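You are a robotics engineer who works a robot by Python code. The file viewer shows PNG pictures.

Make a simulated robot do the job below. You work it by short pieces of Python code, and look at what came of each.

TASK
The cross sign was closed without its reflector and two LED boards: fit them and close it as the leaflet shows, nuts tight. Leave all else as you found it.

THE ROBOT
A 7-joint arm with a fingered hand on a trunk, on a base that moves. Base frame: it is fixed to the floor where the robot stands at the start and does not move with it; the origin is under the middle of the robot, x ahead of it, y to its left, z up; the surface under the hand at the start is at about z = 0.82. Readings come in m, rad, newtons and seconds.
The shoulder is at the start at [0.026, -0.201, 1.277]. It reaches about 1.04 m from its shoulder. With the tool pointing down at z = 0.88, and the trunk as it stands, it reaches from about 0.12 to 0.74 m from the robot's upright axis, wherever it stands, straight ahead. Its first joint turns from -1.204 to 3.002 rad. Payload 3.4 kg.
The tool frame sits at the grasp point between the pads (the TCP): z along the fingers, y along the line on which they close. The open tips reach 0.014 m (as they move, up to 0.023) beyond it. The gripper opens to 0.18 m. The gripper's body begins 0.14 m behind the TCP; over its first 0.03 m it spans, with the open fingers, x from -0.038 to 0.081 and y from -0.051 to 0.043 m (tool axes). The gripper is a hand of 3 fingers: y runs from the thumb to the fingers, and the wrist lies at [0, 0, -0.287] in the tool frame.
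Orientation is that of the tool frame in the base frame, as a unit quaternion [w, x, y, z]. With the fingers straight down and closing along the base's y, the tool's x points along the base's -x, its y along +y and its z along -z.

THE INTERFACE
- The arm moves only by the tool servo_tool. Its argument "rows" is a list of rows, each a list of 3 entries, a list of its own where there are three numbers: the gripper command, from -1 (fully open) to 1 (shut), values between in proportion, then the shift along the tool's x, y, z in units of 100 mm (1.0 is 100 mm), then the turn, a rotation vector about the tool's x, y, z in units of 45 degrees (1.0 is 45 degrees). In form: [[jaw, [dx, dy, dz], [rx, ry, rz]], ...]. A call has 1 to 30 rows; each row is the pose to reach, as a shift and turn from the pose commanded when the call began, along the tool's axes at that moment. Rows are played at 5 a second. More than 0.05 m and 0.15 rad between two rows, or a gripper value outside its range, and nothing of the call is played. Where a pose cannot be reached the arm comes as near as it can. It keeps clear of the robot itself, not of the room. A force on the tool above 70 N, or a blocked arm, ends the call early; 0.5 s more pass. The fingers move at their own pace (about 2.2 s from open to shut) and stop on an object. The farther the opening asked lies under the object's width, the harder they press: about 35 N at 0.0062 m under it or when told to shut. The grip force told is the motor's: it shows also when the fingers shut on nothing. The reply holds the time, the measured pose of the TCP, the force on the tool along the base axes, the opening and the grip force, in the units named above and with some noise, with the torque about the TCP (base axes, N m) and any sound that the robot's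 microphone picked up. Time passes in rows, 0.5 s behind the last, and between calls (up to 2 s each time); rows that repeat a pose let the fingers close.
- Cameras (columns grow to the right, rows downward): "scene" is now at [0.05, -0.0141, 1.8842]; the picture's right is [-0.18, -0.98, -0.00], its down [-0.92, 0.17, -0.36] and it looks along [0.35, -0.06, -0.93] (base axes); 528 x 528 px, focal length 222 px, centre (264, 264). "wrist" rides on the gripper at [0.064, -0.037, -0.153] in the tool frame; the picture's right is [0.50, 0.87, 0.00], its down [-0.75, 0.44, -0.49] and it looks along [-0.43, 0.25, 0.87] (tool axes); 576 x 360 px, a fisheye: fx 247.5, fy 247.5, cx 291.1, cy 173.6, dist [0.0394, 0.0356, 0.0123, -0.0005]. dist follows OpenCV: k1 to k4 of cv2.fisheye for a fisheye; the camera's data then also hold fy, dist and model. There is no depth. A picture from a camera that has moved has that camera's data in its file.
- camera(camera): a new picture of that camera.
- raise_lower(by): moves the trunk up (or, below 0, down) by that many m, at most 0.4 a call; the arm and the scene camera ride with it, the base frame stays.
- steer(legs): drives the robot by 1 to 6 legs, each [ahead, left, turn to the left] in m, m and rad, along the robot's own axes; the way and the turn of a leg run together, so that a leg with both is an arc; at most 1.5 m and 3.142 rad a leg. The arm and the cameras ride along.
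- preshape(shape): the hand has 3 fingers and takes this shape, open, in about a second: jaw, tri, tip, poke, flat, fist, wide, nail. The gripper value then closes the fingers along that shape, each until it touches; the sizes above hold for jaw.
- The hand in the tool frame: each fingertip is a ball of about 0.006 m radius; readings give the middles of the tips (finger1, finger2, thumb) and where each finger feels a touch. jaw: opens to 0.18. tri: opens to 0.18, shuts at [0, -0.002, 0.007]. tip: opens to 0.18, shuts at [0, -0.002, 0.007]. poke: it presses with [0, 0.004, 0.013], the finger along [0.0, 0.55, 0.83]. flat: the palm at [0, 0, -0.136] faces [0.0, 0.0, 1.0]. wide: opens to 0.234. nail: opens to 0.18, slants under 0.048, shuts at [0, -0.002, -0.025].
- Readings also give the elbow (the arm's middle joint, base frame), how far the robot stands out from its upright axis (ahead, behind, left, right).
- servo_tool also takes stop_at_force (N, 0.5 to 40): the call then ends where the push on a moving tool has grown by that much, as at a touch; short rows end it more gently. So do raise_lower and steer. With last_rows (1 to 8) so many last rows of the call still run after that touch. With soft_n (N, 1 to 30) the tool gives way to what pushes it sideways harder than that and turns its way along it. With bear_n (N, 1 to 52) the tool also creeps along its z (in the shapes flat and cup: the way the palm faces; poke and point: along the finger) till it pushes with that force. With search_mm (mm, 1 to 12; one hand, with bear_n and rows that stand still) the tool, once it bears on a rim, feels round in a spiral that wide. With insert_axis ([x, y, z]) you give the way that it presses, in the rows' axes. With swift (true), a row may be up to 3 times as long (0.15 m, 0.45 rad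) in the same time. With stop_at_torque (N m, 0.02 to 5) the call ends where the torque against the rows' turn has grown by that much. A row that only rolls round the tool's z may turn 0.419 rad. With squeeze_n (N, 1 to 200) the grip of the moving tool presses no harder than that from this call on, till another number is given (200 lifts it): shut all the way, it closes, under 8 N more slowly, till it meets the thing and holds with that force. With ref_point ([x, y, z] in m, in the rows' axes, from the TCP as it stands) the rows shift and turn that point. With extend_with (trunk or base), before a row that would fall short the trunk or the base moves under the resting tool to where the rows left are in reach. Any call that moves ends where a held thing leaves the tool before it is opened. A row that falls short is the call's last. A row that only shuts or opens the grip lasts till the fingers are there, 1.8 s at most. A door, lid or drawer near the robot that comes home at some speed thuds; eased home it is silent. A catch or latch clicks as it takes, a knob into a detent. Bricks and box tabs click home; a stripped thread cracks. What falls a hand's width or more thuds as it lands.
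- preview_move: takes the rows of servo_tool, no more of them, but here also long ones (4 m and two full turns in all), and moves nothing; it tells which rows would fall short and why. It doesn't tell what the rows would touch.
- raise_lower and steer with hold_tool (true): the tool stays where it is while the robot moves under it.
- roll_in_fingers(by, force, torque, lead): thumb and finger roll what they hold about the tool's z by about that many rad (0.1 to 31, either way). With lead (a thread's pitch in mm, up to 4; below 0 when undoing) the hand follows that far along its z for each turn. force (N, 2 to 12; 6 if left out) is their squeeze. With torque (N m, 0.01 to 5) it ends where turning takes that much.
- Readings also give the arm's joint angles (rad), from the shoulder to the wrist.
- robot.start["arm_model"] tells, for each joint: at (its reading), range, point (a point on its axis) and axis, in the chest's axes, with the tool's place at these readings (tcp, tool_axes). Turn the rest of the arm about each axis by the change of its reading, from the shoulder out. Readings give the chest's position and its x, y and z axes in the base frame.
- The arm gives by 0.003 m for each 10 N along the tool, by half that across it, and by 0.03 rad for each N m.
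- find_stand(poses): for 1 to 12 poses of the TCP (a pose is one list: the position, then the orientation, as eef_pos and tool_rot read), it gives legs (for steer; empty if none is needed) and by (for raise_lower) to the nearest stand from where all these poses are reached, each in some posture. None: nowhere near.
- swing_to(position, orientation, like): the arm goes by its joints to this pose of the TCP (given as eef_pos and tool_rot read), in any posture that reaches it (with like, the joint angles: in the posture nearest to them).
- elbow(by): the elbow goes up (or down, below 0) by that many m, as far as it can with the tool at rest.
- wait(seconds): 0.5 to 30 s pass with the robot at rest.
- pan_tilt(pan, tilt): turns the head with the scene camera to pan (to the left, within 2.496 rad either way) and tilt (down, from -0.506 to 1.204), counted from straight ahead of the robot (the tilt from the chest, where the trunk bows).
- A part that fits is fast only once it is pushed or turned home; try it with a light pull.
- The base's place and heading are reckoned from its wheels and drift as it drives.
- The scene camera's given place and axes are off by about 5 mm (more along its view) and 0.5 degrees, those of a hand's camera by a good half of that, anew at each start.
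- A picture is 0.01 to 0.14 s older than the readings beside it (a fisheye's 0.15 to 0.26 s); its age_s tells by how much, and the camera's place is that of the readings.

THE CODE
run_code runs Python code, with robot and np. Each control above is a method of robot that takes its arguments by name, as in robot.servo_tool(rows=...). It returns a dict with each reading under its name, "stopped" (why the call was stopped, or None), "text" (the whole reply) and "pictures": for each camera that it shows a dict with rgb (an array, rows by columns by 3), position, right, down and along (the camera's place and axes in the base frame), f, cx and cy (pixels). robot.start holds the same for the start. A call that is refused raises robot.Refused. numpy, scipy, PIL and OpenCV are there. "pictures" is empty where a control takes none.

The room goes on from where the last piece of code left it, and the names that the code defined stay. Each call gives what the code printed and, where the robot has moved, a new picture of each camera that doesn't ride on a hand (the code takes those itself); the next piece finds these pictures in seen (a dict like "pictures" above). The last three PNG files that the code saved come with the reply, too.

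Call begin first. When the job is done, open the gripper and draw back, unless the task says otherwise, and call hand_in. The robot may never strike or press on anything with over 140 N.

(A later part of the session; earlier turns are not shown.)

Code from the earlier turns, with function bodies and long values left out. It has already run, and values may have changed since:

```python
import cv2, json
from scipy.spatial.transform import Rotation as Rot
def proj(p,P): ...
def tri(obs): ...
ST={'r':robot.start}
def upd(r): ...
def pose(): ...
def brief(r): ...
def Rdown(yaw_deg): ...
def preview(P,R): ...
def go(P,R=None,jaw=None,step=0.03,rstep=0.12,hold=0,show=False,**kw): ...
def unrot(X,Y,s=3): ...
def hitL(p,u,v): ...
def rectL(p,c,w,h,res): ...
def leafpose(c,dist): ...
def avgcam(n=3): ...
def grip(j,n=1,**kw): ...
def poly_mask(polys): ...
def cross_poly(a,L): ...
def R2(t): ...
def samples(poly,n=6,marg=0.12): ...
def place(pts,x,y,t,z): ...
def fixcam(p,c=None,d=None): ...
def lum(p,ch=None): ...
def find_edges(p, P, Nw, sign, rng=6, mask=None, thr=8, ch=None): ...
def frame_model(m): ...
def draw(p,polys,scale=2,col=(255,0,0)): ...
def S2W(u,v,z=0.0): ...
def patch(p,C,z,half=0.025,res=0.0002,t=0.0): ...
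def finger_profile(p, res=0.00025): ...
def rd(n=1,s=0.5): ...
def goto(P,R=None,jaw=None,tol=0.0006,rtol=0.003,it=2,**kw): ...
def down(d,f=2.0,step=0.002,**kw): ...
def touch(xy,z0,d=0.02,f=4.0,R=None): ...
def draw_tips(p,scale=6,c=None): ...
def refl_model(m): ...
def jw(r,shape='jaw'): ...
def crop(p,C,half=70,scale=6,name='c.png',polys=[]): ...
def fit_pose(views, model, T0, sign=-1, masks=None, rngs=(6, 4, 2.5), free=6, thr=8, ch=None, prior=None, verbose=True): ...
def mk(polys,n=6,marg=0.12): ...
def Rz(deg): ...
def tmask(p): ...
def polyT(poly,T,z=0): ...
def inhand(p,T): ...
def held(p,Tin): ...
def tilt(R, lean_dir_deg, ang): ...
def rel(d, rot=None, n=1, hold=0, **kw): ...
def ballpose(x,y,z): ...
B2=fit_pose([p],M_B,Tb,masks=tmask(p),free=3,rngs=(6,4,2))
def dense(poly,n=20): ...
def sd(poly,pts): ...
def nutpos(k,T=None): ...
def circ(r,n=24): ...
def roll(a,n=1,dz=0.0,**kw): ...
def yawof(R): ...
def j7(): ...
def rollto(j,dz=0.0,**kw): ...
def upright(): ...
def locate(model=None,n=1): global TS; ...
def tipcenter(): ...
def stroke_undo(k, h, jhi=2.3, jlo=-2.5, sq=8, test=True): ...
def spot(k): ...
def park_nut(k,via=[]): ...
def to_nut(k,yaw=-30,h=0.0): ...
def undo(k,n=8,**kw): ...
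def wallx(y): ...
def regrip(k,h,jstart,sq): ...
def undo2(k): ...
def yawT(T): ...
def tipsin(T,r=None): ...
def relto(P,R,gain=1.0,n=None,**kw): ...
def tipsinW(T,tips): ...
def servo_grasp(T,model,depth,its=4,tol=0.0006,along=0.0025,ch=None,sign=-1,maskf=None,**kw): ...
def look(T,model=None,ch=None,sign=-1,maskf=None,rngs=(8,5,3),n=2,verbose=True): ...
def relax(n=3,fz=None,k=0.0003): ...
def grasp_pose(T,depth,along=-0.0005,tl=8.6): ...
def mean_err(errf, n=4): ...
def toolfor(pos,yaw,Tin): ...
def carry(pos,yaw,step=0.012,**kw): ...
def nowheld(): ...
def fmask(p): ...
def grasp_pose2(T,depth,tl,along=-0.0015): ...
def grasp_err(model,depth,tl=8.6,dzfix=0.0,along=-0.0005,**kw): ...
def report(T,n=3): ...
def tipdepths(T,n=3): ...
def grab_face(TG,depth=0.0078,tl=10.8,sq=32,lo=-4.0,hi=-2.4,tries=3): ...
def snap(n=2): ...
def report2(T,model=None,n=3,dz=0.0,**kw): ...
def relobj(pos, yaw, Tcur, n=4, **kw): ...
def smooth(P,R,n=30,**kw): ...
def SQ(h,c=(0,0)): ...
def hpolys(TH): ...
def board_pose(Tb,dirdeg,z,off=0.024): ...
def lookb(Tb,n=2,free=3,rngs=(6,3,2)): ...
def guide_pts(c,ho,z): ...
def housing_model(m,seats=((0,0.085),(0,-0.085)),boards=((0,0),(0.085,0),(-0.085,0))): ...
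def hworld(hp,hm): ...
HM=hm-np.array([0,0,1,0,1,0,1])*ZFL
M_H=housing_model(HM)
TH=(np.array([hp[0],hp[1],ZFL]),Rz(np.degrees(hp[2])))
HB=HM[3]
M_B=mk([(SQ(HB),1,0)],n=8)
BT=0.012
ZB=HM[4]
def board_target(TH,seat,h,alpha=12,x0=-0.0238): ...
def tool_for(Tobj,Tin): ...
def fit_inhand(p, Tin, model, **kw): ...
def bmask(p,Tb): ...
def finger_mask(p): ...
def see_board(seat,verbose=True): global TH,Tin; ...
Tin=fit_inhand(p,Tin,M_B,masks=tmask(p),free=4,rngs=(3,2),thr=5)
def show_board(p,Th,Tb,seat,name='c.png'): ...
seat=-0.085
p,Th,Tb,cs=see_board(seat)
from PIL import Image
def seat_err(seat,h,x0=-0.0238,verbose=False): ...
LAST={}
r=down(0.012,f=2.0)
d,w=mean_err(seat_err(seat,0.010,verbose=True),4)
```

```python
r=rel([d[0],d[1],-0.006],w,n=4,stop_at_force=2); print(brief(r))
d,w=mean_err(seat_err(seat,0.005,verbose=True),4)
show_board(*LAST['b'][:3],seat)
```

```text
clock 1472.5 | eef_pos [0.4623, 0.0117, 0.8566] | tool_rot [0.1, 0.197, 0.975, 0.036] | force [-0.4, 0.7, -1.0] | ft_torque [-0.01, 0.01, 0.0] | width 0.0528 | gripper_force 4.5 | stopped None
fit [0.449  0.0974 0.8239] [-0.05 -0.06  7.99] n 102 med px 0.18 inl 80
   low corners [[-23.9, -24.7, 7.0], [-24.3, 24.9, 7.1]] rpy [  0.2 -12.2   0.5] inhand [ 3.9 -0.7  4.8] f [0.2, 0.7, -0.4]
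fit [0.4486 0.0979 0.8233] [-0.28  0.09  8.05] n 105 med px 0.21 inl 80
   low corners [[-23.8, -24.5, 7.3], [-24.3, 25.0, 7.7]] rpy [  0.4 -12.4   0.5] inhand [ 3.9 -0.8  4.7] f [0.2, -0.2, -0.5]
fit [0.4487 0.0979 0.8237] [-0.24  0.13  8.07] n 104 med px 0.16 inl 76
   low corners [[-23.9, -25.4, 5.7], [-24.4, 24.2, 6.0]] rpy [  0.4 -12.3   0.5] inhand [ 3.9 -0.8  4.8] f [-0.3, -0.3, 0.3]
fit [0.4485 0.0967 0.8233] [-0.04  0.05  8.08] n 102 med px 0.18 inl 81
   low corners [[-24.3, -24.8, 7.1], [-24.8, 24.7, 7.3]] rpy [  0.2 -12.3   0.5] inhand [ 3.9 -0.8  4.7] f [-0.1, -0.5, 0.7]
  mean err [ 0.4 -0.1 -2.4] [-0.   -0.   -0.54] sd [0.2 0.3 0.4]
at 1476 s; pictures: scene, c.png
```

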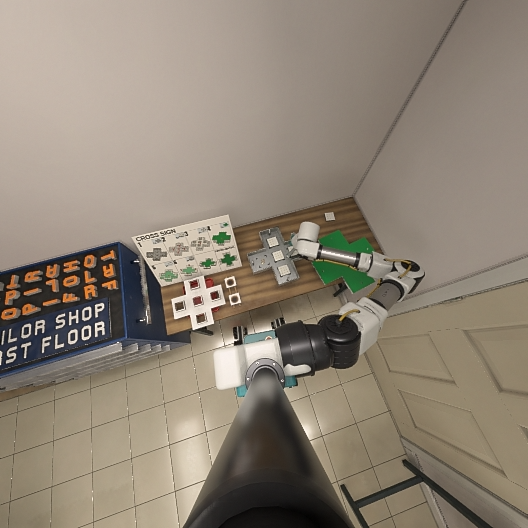

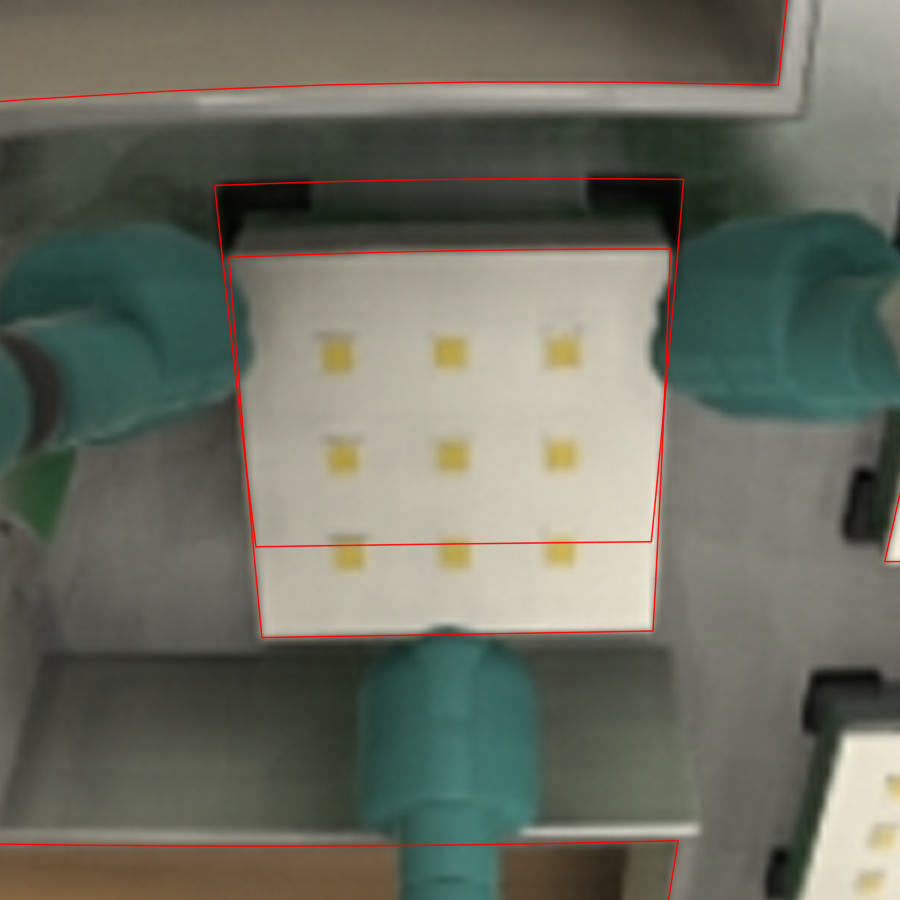

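```python
r=rel([d[0]+0.0003,d[1],-0.009],w*0.8,n=12,stop_at_force=2); print(brief(r))
p,Th,Tb,cs=see_board(seat); show_board(p,Th,Tb,seat)
r=upd(robot.wait(seconds=1)); print(brief(r)); print(r['text'][-600:])
```

```text
clock 1478.8 | eef_pos [0.4637, 0.0121, 0.8491] | tool_rot [0.1, 0.201, 0.974, 0.037] | force [0.1, -0.6, -0.6] | ft_torque [0.05, 0.03, 0.01] | width 0.0528 | gripper_force 4.9 | stopped None
fit [0.4511 0.0985 0.8228] [-0.25  0.08  8.05] n 99 med px 0.18 inl 74
   low corners [[-22.8, -25.1, -1.7], [-23.0, 24.5, -1.2]] rpy [  0.5 -12.3   0.1] inhand [ 3.7 -0.7  5. ] f [1.2, 0.6, 0.4]
clock 1480.3 | eef_pos [0.4637, 0.0119, 0.8491] | tool_rot [0.101, 0.201, 0.974, 0.036] | force [0.4, 0.8, -0.3] | ft_torque [-0.03, 0.02, 0.0] | width 0.0532 | gripper_force 5.6 | stopped None
ipper_force: 5.6
shape: jaw
fingertips: [[0.0291, 0.018, 0.0072], [-0.023, 0.0139, 0.0074], [0.0008, -0.0328, 0.0074]]
touch: [[0.0276, 0.0146, 0.0072], [-0.0191, 0.0112, 0.0075], [0.0019, -0.0286, 0.0074]]
joint angles: [0.857, 1.089, -1.304, 2.185, 0.906, -1.325, -0.054]
elbow: [0.153, -0.2564, 1.1768]
trunk travel left (down, up): [-0.415, 0.128]
robot x, y, heading: [-0.0249, 0.2739, -0.002]
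stands out: [0.552, 0.274, 0.26, 0.609]
chest position: [-0.0233, 0.2648, 1.3086]
chest axes: [[0.9999, -0.0041, -0.0131], [0.0042, 1.0, 0.005], [0.013, -0.005, 0.9999]]
head pan, tilt: [-0.183, 1.201]
at 1480 s; pictures: scene, c.png
```

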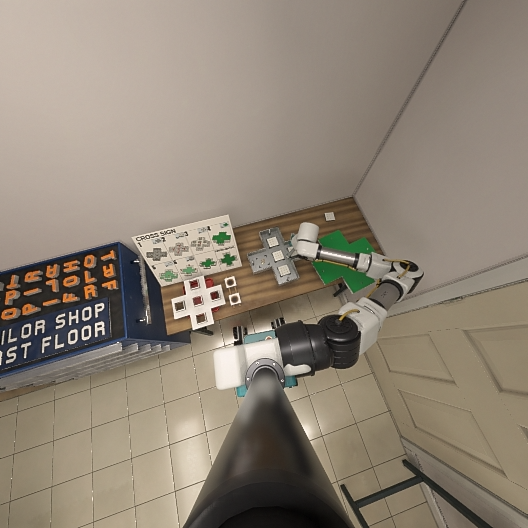

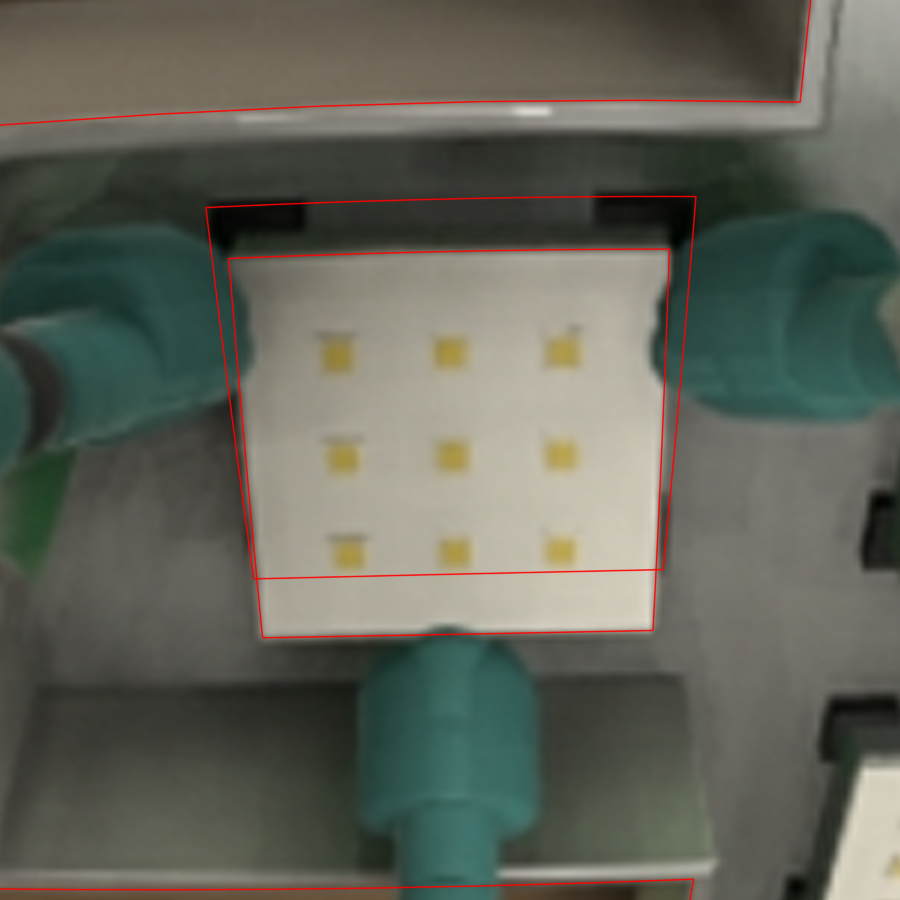

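```python
ex=TH[1][:,0]
r=rel(-ex*0.001+[0,0,-0.002],None,n=5,stop_at_force=1.5); print(brief(r))
p,Th,Tb,cs=see_board(seat); show_board(p,Th,Tb,seat)
r=upd(robot.wait(seconds=1)); print(brief(r))
```

```text
clock 1482.2 | eef_pos [0.4624, 0.012, 0.8462] | tool_rot [0.1, 0.202, 0.974, 0.036] | force [-0.3, -1.1, -0.2] | ft_torque [-0.01, 0.07, 0.0] | width 0.0532 | gripper_force 4.5 | stopped stopped in row 5: the force on the tool changed by as much as was asked; the commanded pose now lies on the row's line, as far along as the tool got
fit [0.4497 0.0976 0.8232] [-0.25 -0.09  8.  ] n 94 med px 0.16 inl 72
   low corners [[-22.3, -24.8, -3.2], [-22.3, 24.8, -2.7]] rpy [  0.5 -12.2  -0. ] inhand [2.9 0.1 5.7] f [0.6, 0.4, 0.4]
clock 1483.7 | eef_pos [0.4625, 0.012, 0.8462] | tool_rot [0.1, 0.202, 0.974, 0.036] | force [-0.3, 0.7, 0.3] | ft_torque [0.01, 0.05, 0.02] | width 0.0532 | gripper_force 5.0 | stopped None
at 1484 s; pictures: scene, c.png
```

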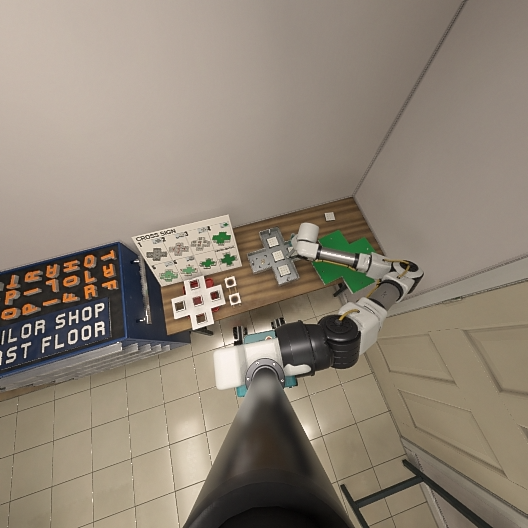

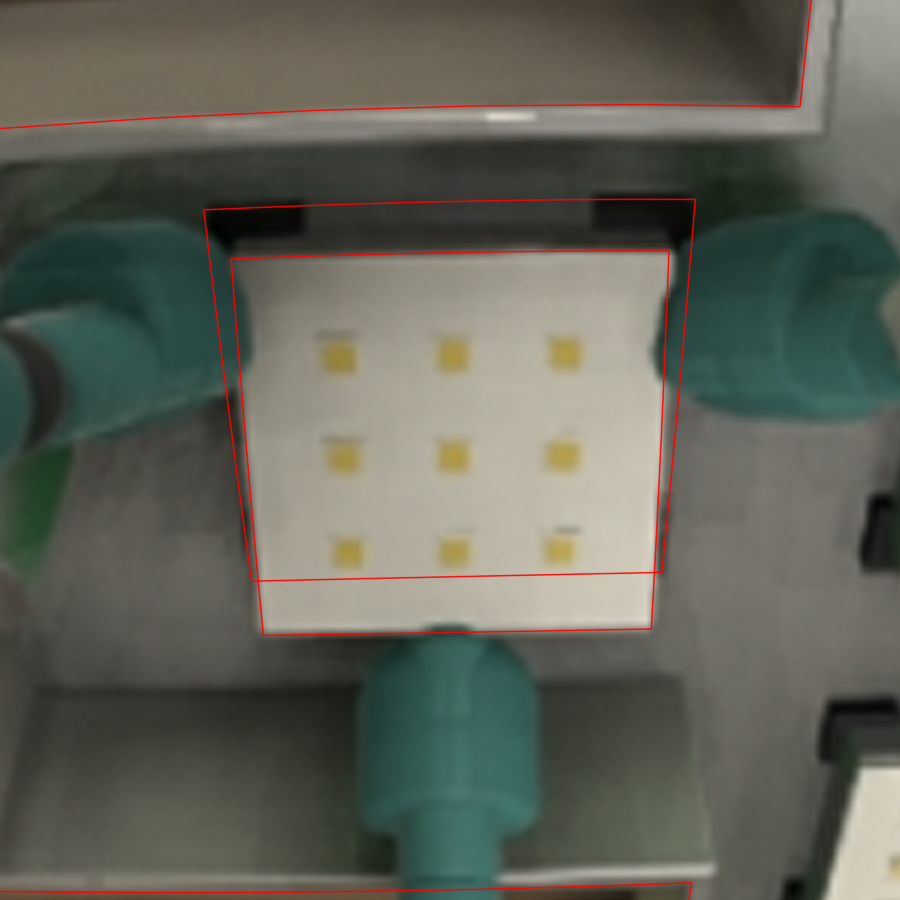

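```python
def see6(seat):
    global TH,Tin
    p=snap(3); fm=finger_mask(p)
    Tin=fit_inhand(p,Tin,M_B,masks=tmask(p),free=6,rngs=(3,2),verbose=False,thr=5); Tb=held(p,Tin)
    Th=fit_pose([p],M_H,TH,masks=fm|bmask(p,Tb),free=4,rngs=(5,3),thr=6,verbose=False); Th=fit_pose([p],M_H,Th,masks=fm|bmask(p,Tb),free=6,rngs=(2.5,2),thr=6,verbose=False)
    Rr=Th[1].T@Tb[1]; o=Th[1].T@(Tb[0]-Th[0]); cs=np.array([o+Rr@np.array([-HB,s*HB,-BT]) for s in(-1,1)])-[0,seat,ZB-BT]
    print('   low corners',(cs*1000).round(1).tolist(),'rpy',Rot.from_matrix(Rr).as_euler('xyz',degrees=True).round(1),'centre',((o-[0,seat,ZB])*1000).round(1),'f',ST['r']['force'])
    return p,Th,Tb,cs
p,Th,Tb,cs=see6(seat)
r=rel(-ex*0.0025,None,n=6,stop_at_force=2); print(brief(r))
p,Th,Tb,cs=see6(seat); show_board(p,Th,Tb,seat)
r=upd(robot.wait(seconds=1)); print(brief(r))
```

```text
low corners [[-23.2, -24.8, -1.9], [-23.4, 24.7, -1.1]] rpy [  0.9 -10.8   0.1] centre [-1.2 -0.2  2.9] f [0.0, 0.1, 1.8]
clock 1485.6 | eef_pos [0.4614, 0.0109, 0.848] | tool_rot [0.101, 0.201, 0.974, 0.036] | force [2.1, -0.7, 1.1] | ft_torque [0.02, -0.01, -0.01] | width 0.0531 | gripper_force 5.2 | stopped stopped in row 5: the force on the tool changed by as much as was asked; the commanded pose now lies on the row's line, as far along as the tool got
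   low corners [[-23.3, -24.8, -1.5], [-23.6, 24.8, -1.3]] rpy [  0.2 -11.7   0.3] centre [-1.6  0.1  3.4] f [1.3, 0.4, 0.9]
clock 1487.2 | eef_pos [0.4615, 0.0109, 0.848] | tool_rot [0.101, 0.201, 0.974, 0.036] | force [1.7, -0.8, 2.1] | ft_torque [-0.05, -0.03, 0.0] | width 0.0531 | gripper_force 5.0 | stopped None
at 1487 s; pictures: scene, c.png
```

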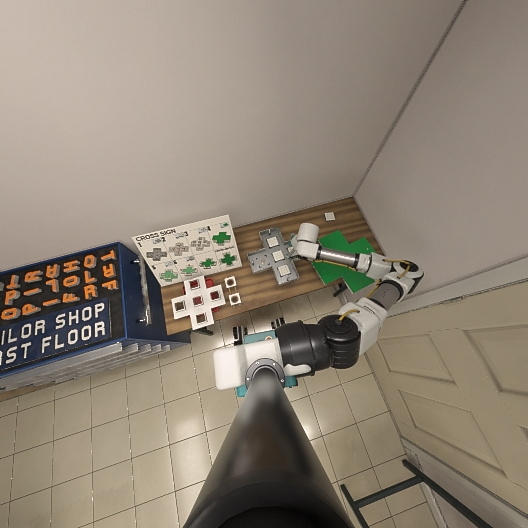

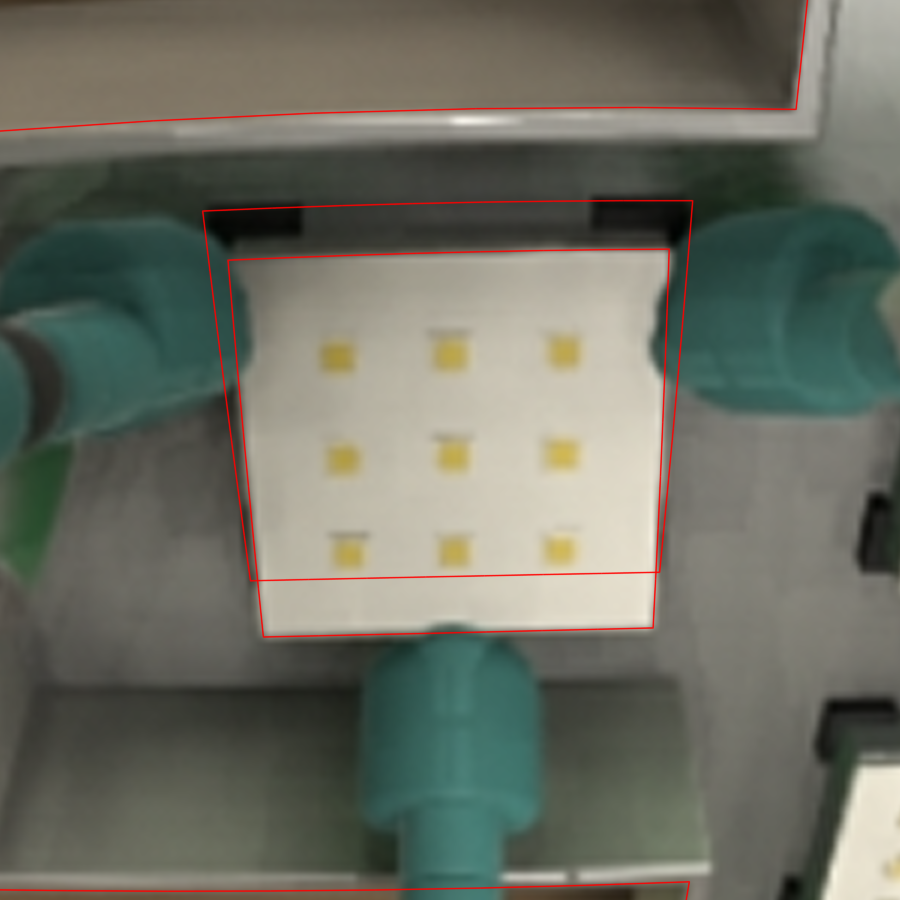

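```python
r=grip(jw(0.0365),4); print(brief(r), r['fingertips']); print([l for l in r['text'].split('\n') if 'sound' in l.lower() or 'touch' in l])
p=snap(2); crop(p,TH[0]+TH[1]@np.array([0,seat,ZB]),half=75,scale=6,name='c0.png',polys=[polyT(SQ(HB,(0,seat)),TH,ZB)])
r=rel([0,0,0.04],None,n=10,stop_at_force=3); print(brief(r))
p=snap(3); fm=finger_mask(p)
M_H2=housing_model(HM,seats=((0,0.085),))
Th=fit_pose([p],M_H2,TH,masks=fm,free=4,rngs=(5,3),thr=6); Th=fit_pose([p],M_H2,Th,masks=fm,free=6,rngs=(2.5,2),thr=6)
Tb=fit_pose([p],M_B,(Th[0]+Th[1]@np.array([0,seat,ZB]),Th[1]),masks=fm,free=6,rngs=(4,2.5,2),thr=5)
print((Th[1].T@(Tb[0]-Th[0])-[0,seat,ZB])*1000, Rot.from_matrix(Th[1].T@Tb[1]).as_euler('xyz',degrees=True))
crop(p,Tb[0],half=75,scale=6,name='c.png',polys=[polyT(SQ(HB,(0,seat)),Th,ZB)])
Image.fromarray(p['rgb']).resize((1152,720)).save('w.png')
```

```text
clock 1488.8 | eef_pos [0.4612, 0.011, 0.8478] | tool_rot [0.101, 0.201, 0.974, 0.036] | force [-0.1, 0.2, 0.4] | ft_torque [-0.01, -0.01, -0.01] | width 0.062 | gripper_force 0.1 | stopped None [[0.0319, 0.019, 0.0064], [-0.0319, 0.0188, 0.0066], [0.0003, -0.0368, 0.0073]]
[]
clock 1491.7 | eef_pos [0.4615, 0.0124, 0.8875] | tool_rot [0.101, 0.201, 0.974, 0.036] | force [-0.2, -0.4, 0.2] | ft_torque [0.01, -0.04, 0.02] | width 0.062 | gripper_force 0.0 | stopped None
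fit [0.4492 0.0983 0.8248] [0.   0.   8.13] n 104 med px 0.15 inl 96
fit [0.4491 0.0982 0.8249] [-0.    0.04  8.14] n 104 med px 0.15 inl 96
fit [0.4609 0.0144 0.8401] [-0.12 -0.17  8.03] n 32 med px 0.08 inl 32
[-0.2118  0.3008 -0.5082] [-0.1145 -0.211  -0.1187]
at 1492 s; pictures: scene, c0.png, c.png, w.png
```

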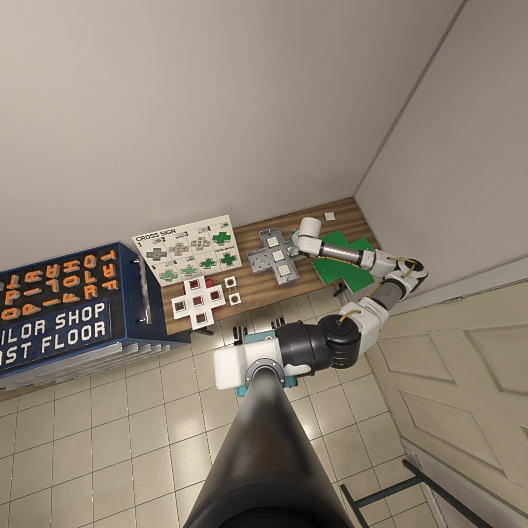

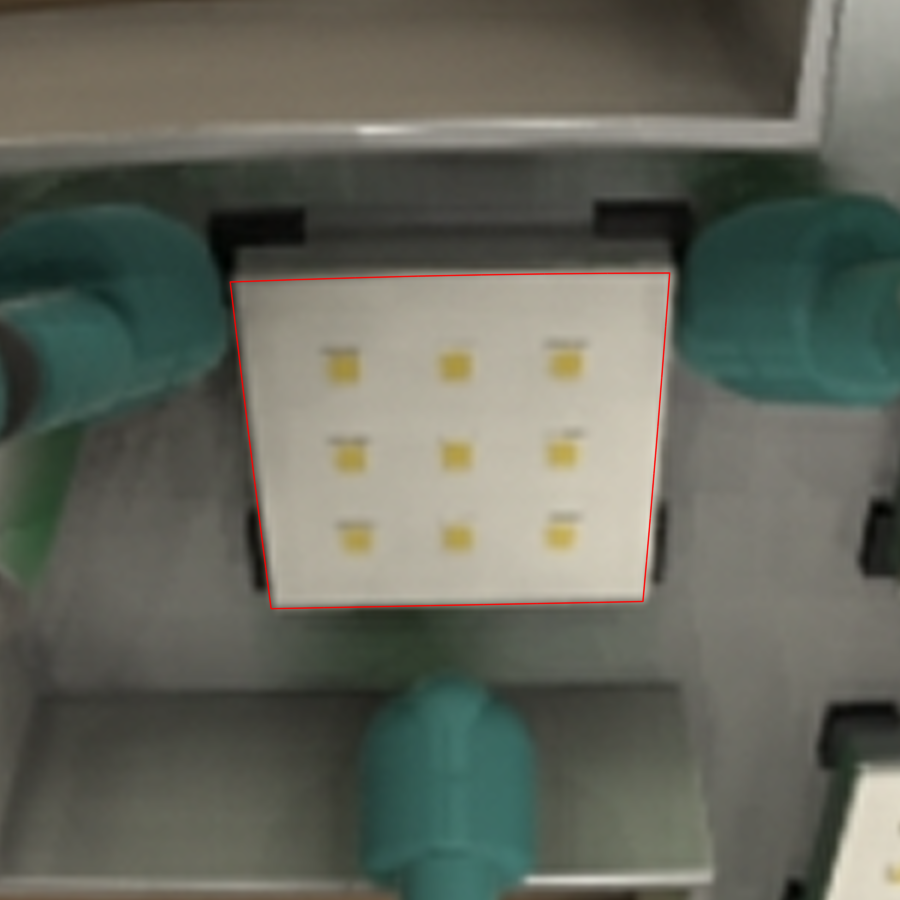

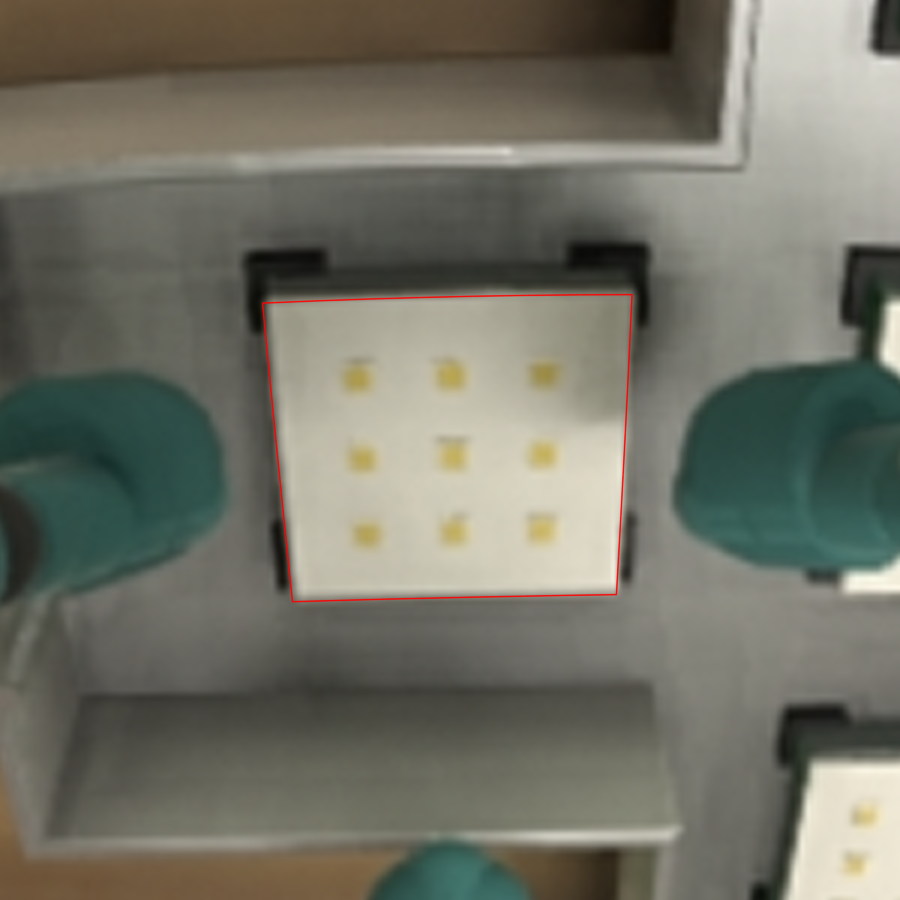

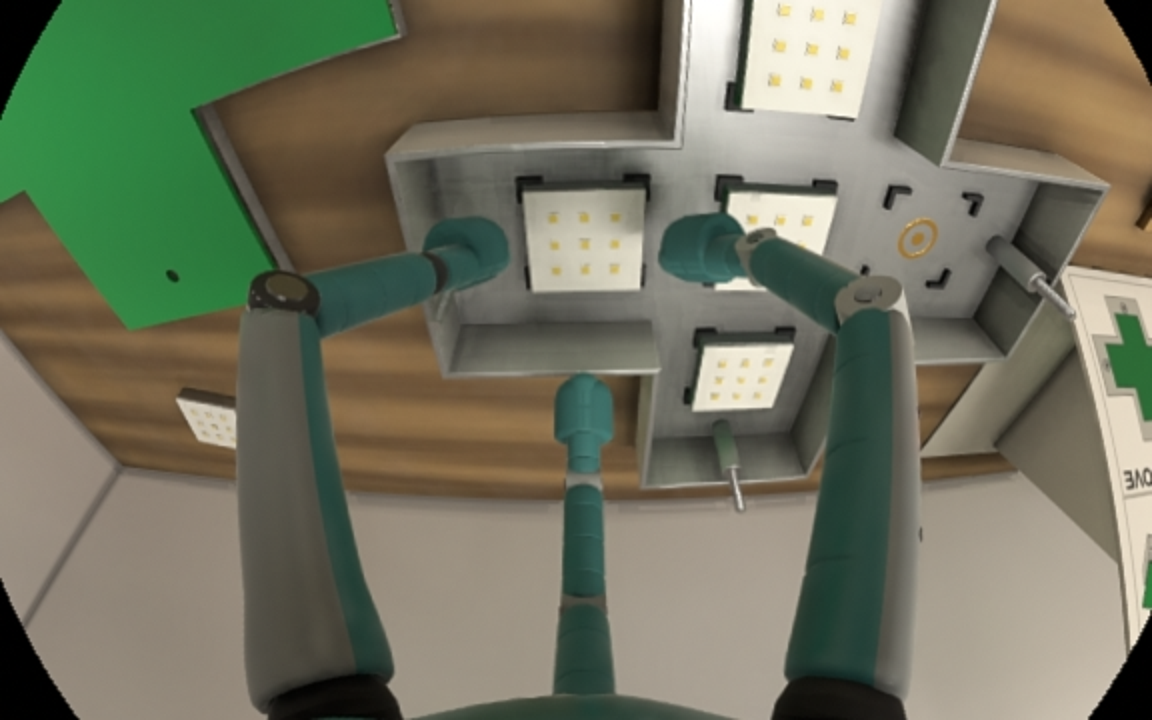

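```python
print(B2[0],yawT(B2))
r=rel([0,0,0.06],None,n=6); print(brief(r))
P,R=board_pose(B2,yawT(B2),0.93,off=0.001)
print(P, preview(P,R))
P0,R0=board_pose(B2,yawT(B2),0.835,off=0.001)
print(preview(P0,R0))
```

```text
[ 0.6341 -0.2403  0.832 ] -4.191620631343955
clock 1494.0 | eef_pos [0.4609, 0.0112, 0.9473] | tool_rot [0.101, 0.201, 0.974, 0.036] | force [0.3, -0.1, 0.5] | ft_torque [-0.04, -0.01, -0.01] | width 0.062 | gripper_force 0.0 | stopped None
[ 0.6331 -0.2402  0.93  ] every row is in reach
fingertips at the last pose, as now bent (base frame): [[0.617, -0.206, 0.924], [0.67, -0.242, 0.924], [0.612, -0.271, 0.924]]
every row is in reach
fingertips at the last pose, as now bent (base frame): [[0.617, -0.207, 0.829], [0.67, -0.243, 0.829], [0.612, -0.271, 0.829]]
at 1494 s; pictures: scene
```

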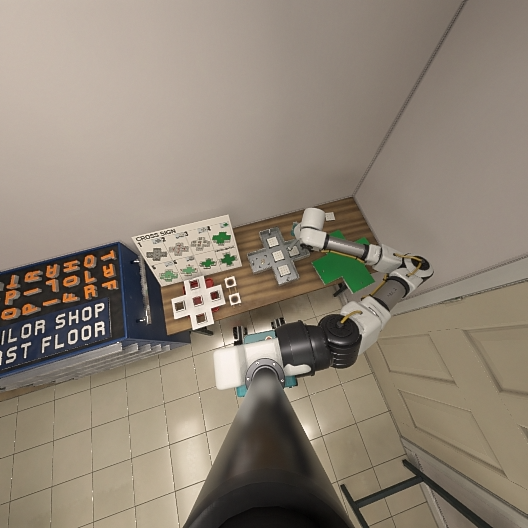

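```python
r=go(P,R,jw(0.042),step=0.02,stop_at_force=8); print(brief(r),r['elbow'])
r=go(board_pose(B2,yawT(B2),0.87,off=0.001)[0],R,step=0.01,stop_at_force=4); print(brief(r),r['elbow'])
B2,p=lookb(B2,free=4)
crop(p,B2[0],half=75,scale=6,name='c.png',polys=[polyT(SQ(HB),B2)])
Image.fromarray(p['rgb']).resize((1152,720)).save('w.png')
```

```text
clock 1507.0 | eef_pos [0.6347, -0.2396, 0.9296] | tool_rot [0.001, 0.293, 0.956, -0.003] | force [0.1, 0.1, -0.7] | ft_torque [0.03, 0.02, -0.02] | width 0.0723 | gripper_force 0.0 | stopped None [0.2635, -0.1908, 1.2258]
clock 1510.0 | eef_pos [0.6328, -0.2401, 0.8706] | tool_rot [-0.002, 0.294, 0.956, 0.002] | force [-0.3, -0.9, -0.3] | ft_torque [0.01, 0.0, 0.0] | width 0.0723 | gripper_force 0.0 | stopped None [0.2668, -0.1817, 1.2065]
fit [ 0.6337 -0.2425  0.8353] [ 0.    0.   -4.22] n 32 med px 0.06 inl 32
at 1510 s; pictures: scene, c.png, w.png
```

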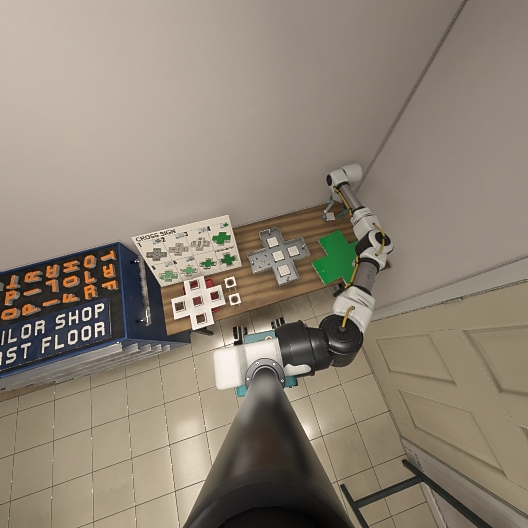

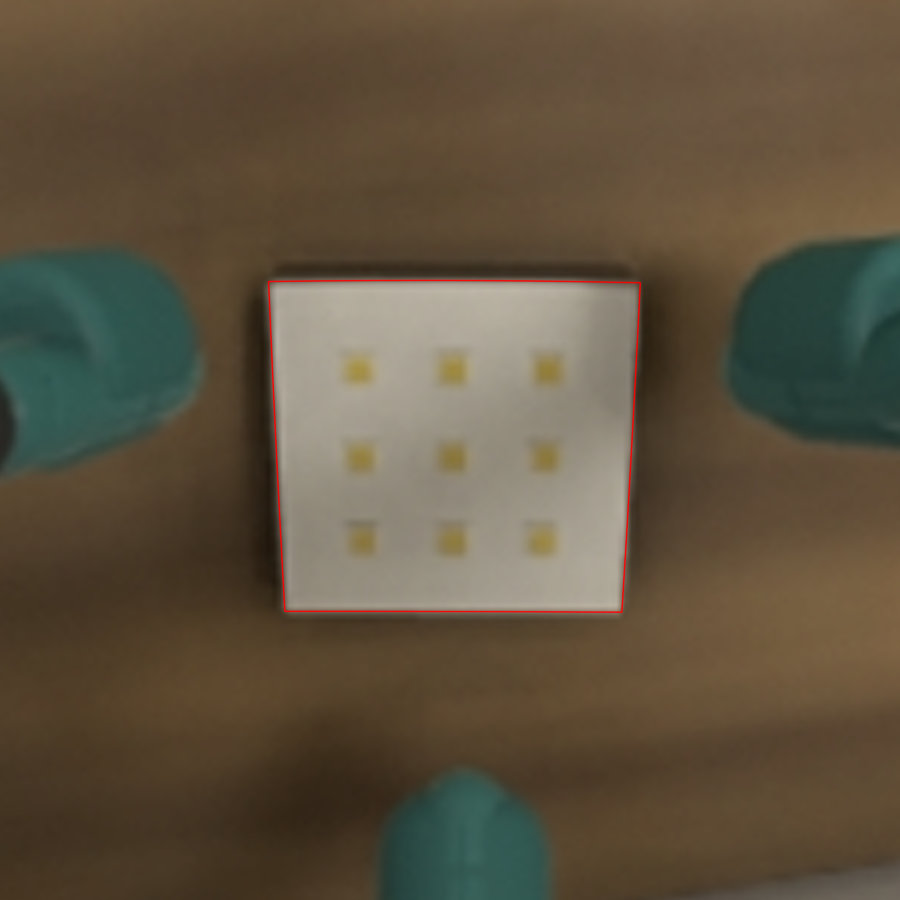

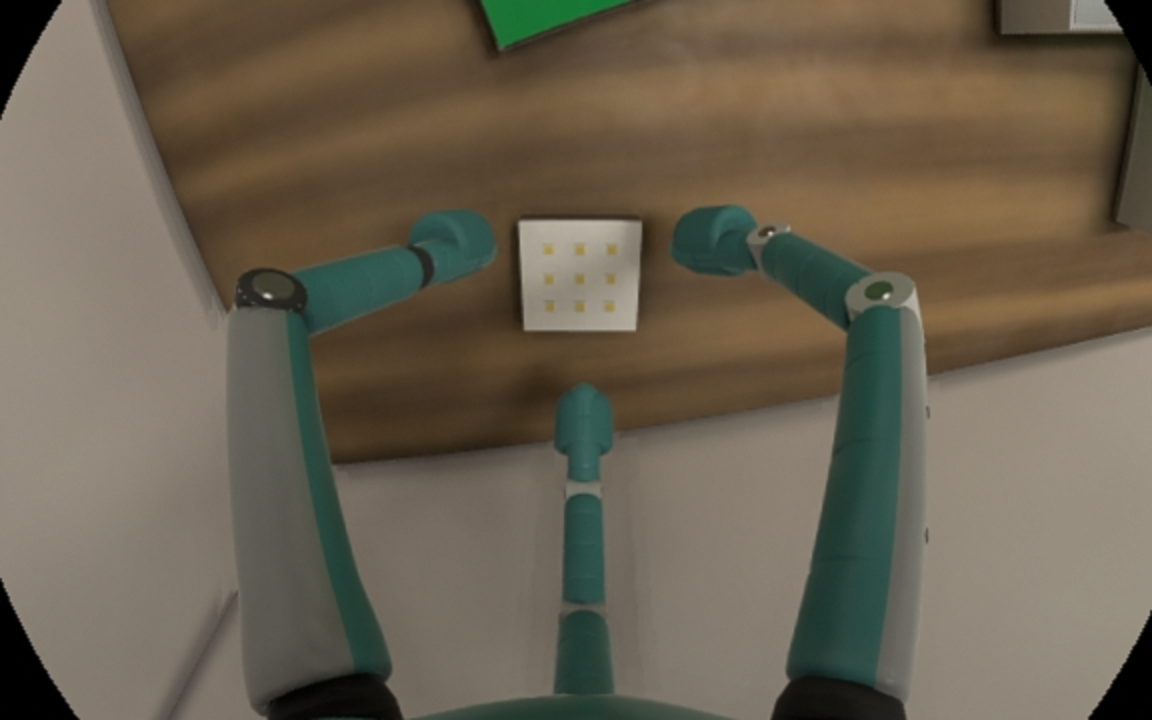

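```python
P,R=board_pose(B2,yawT(B2),0.846,off=0.001)
r=go(P,R,step=0.005,stop_at_force=3); print(brief(r))
def b2err():
    global B2
    p=snap(2); B2=fit_pose([p],M_B,B2,masks=tmask(p),free=4,rngs=(4,2),verbose=False)
    P,R=board_pose(B2,yawT(B2),B2[0][2]+0.011,off=0.001)
    return P-p['tcp'],Rot.from_matrix(R@p['R'].T).as_rotvec()
d,w=mean_err(b2err,4)
r=rel([d[0],d[1],0],w,n=2); 
r=down(0.016,f=2.0,step=0.0015); print(brief(r))
p=snap(2); B2=fit_pose([p],M_B,B2,masks=tmask(p),free=4,rngs=(4,2)); print('in tool',(p['R'].T@(B2[0]-p['tcp'])*1000).round(1))
crop(p,B2[0],half=75,scale=6,name='c.png',polys=[polyT(SQ(HB),B2)])
```

```text
clock 1512.1 | eef_pos [0.6309, -0.2427, 0.8463] | tool_rot [0.001, 0.293, 0.956, -0.001] | force [0.4, 0.4, 1.0] | ft_torque [-0.02, 0.01, -0.01] | width 0.0723 | gripper_force 0.0 | stopped None
  mean err [ 1.6  2.2 -2.1] [ 0.21  0.23 -0.04] sd [0.1 0.1 0.6]
clock 1519.2 | eef_pos [0.6331, -0.2407, 0.8362] | tool_rot [-0.001, 0.296, 0.955, -0.001] | force [-0.7, 0.9, 1.9] | ft_torque [-0.03, -0.07, 0.02] | width 0.0712 | gripper_force 0.0 | stopped stopped in row 11: the force on the tool changed by as much as was asked; the commanded pose now lies on the row's line, as far along as the tool got
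fit [ 0.6344 -0.24    0.8342] [ 0.    0.   -4.13] n 32 med px 0.04 inl 32
in tool [-1.1  0.3  1. ]
at 1520 s; pictures: scene, c.png
```

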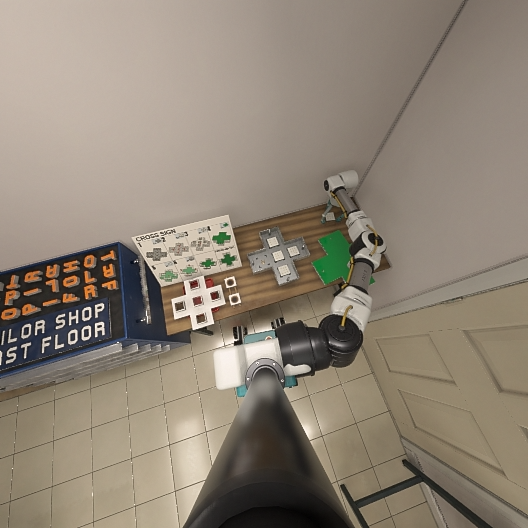

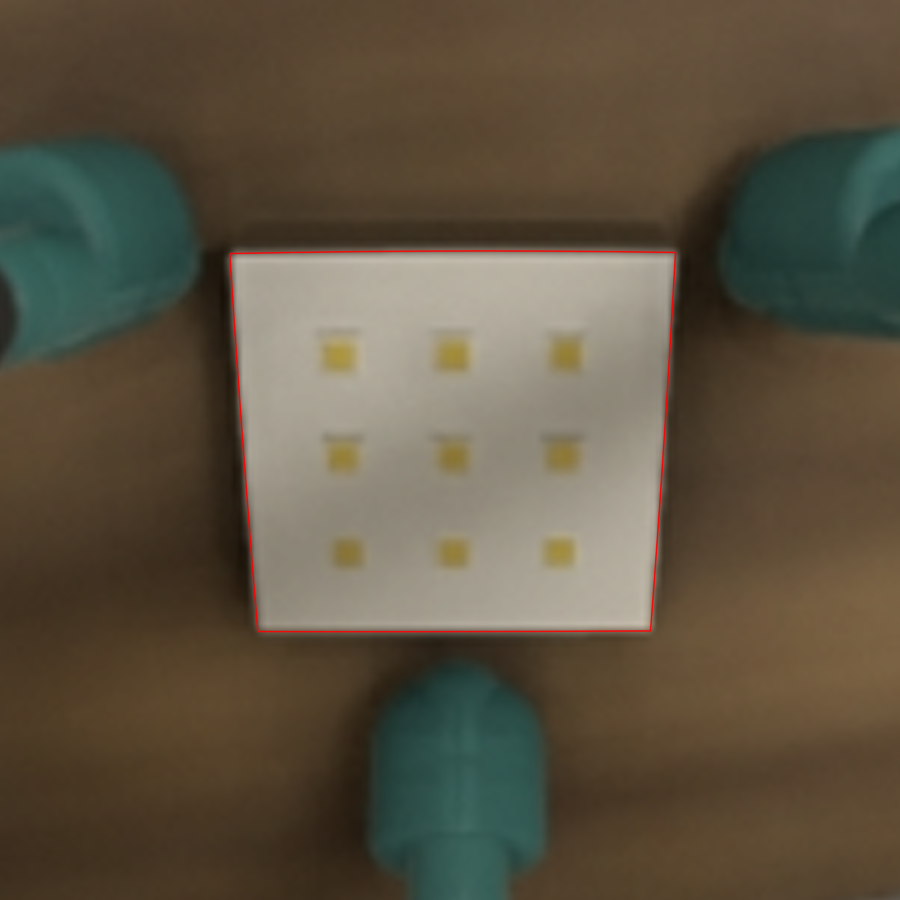

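```python
def btool():
    global B2
    p=snap(2); B2=fit_pose([p],M_B,B2,masks=tmask(p),free=4,rngs=(4,2),verbose=False); v=p['R'].T@(B2[0]-p['tcp']); print('in tool',(v*1000).round(1)); return p,v
r=rel([0,0,0.0032],n=2)
p,v=btool()
if abs(v[2]-0.0043)>0.0009:
    rel([0,0,0.0043-v[2]],n=1); p,v=btool()
r=grip(1.0,12,squeeze_n=5); print(brief(r)); r=grip(1.0,6); print(brief(r),r['fingertips'],r['touch'])
p,v=btool()
Tin=inhand(p,B2)
r=rel([0,0,0.03],n=8); print(brief(r))
p=snap(3); Tin=fit_inhand(p,Tin,M_B,masks=tmask(p),free=6,rngs=(3,2),thr=5); print(Tin[0]*1000)
Tb=held(p,Tin); crop(p,Tb[0],half=75,scale=6,name='c.png',polys=[polyT(SQ(HB),Tb)])
```

```text
in tool [-0.9  0.7  2.9]
in tool [-1.3  0.8  5.3]
clock 1525.6 | eef_pos [0.6326, -0.2399, 0.8395] | tool_rot [-0.002, 0.297, 0.955, -0.001] | force [0.2, -0.1, 0.8] | ft_torque [-0.03, -0.01, 0.0] | width 0.0529 | gripper_force 5.0 | stopped None
clock 1526.9 | eef_pos [0.6325, -0.2399, 0.8395] | tool_rot [-0.002, 0.297, 0.955, -0.001] | force [-0.2, -0.5, 0.4] | ft_torque [0.0, -0.01, 0.01] | width 0.0529 | gripper_force 4.9 | stopped None [[0.0308, 0.0177, 0.0076], [-0.0261, 0.0165, 0.007], [0.0, -0.0322, 0.0067]] [[0.0287, 0.0139, 0.0067], [-0.0221, 0.0134, 0.0065], [0.0024, -0.0285, 0.0067]]
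in tool [1.3 1.1 5. ]
clock 1530.3 | eef_pos [0.6323, -0.2412, 0.8675] | tool_rot [-0.002, 0.298, 0.955, -0.001] | force [0.3, -0.6, -1.0] | ft_torque [0.01, -0.01, 0.02] | width 0.0482 | gripper_force 5.3 | stopped None
fit [-0.0065  0.0033  0.009 ] [-2.12 -0.95 33.96] n 10 med px 0.07 inl 10
[ 6.5141  3.3297 -9.0306]
at 1531 s; pictures: scene, c.png
```

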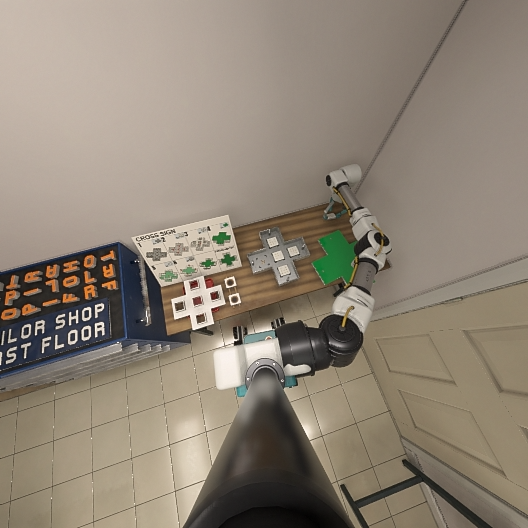

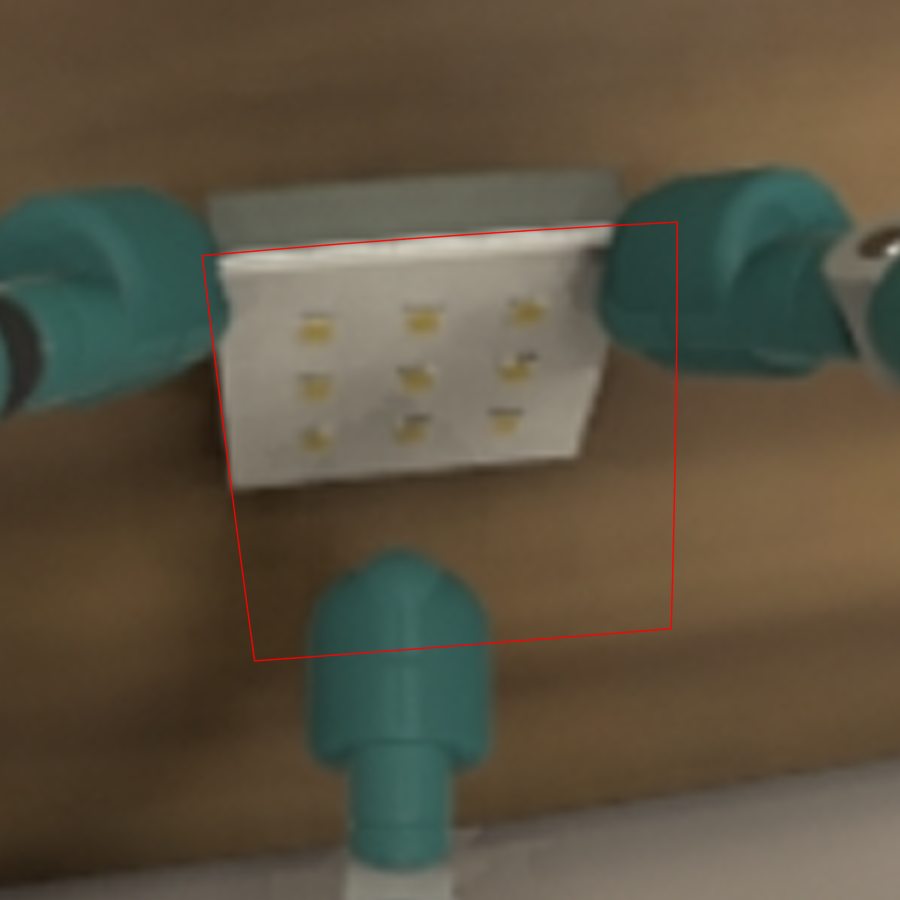

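```python
print(ST['r']['fingertips'],ST['r']['touch'])
r=down(0.027,f=2.0,step=0.001); print(brief(r),r['fingertips'],r['touch'])
p=snap(2); crop(p,B2[0],half=75,scale=6,name='c.png',polys=[polyT(SQ(HB),B2)])
```

```text
[[0.0276, 0.0172, 0.0072], [-0.0199, 0.0113, 0.0054], [0.0005, -0.0299, 0.007]] [[0.0313, 0.0139, 0.0136], None, [0.0017, -0.027, 0.008]]
clock 1536.3 | eef_pos [0.6334, -0.2398, 0.8469] | tool_rot [-0.002, 0.297, 0.955, 0.0] | force [0.7, 0.4, 0.8] | ft_torque [-0.01, -0.05, 0.02] | width 0.0262 | gripper_force 0.1 | stopped stopped in row 25: the held thing left the tool; the commanded pose is now the measured one [[0.0168, 0.0098, 0.0067], [-0.0172, 0.0089, 0.0079], [0.0006, -0.0207, 0.0073]] [None, [-0.0166, 0.01, 0.0153], None]
at 1537 s; pictures: scene, c.png
```

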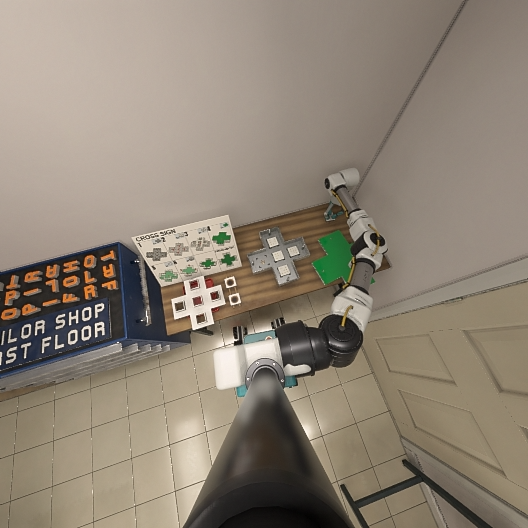

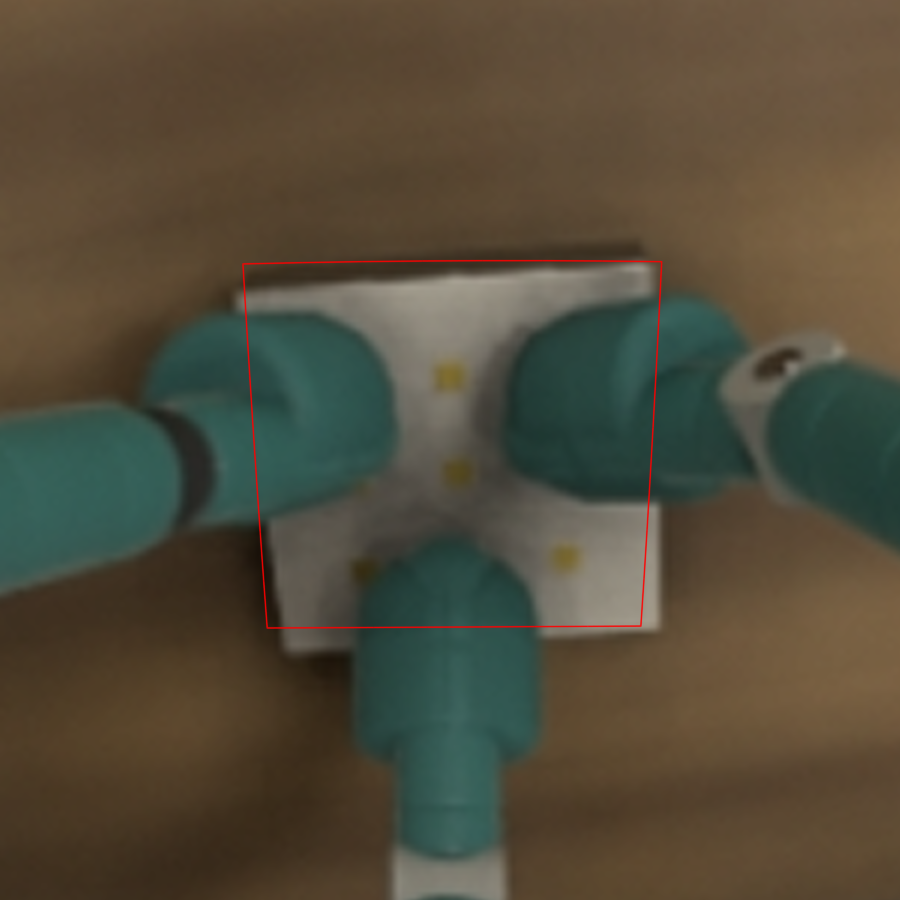

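```python
r=rel([0,0,0.008],n=2); r=grip(jw(0.042),8); print(brief(r))
p=snap(2); B2=fit_pose([p],M_B,B2,masks=tmask(p),free=3,rngs=(9,6,3)); B2=fit_pose([p],M_B,B2,masks=tmask(p),free=4,rngs=(3,2))
crop(p,B2[0],half=75,scale=6,name='c0.png',polys=[polyT(SQ(HB),B2)])
P,R=board_pose(B2,yawT(B2),0.846,off=0.001)
r=go(P,R,step=0.005,stop_at_force=3); print(brief(r))
d,w=mean_err(b2err,4)
r=rel([d[0],d[1],0],w,n=2); 
r=down(0.016,f=2.0,step=0.0015); print(brief(r))
p,v=btool()
crop(p,B2[0],half=75,scale=6,name='c.png',polys=[polyT(SQ(HB),B2)])
```

```text
clock 1540.2 | eef_pos [0.6326, -0.2407, 0.8545] | tool_rot [-0.001, 0.297, 0.955, 0.0] | force [0.5, 0.6, 0.5] | ft_torque [0.01, 0.0, 0.02] | width 0.0719 | gripper_force 0.1 | stopped None
fit [ 0.6339 -0.2376  0.834 ] [0.   0.   0.16] n 32 med px 0.21 inl 32
fit [ 0.6334 -0.2376  0.8354] [0.   0.   0.12] n 32 med px 0.07 inl 32
clock 1541.6 | eef_pos [0.6316, -0.2384, 0.8471] | tool_rot [0.001, 0.259, 0.966, 0.001] | force [1.1, 0.1, 0.7] | ft_torque [0.01, -0.03, -0.01] | width 0.0719 | gripper_force 0.0 | stopped None
  mean err [-0.2 -1.3 -1.3] [-0.06  0.11 -0.09] sd [0.1 0.1 0.5]
clock 1548.2 | eef_pos [0.6321, -0.2386, 0.8339] | tool_rot [0.0, 0.259, 0.966, 0.001] | force [0.4, 0.2, -0.1] | ft_torque [0.04, -0.01, -0.01] | width 0.0725 | gripper_force 0.0 | stopped stopped in row 11: the force on the tool changed by as much as was asked; the commanded pose now lies on the row's line, as far along as the tool got
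in tool [-0.9  0.5  0.2]
at 1549 s; pictures: scene, c0.png, c.png
```

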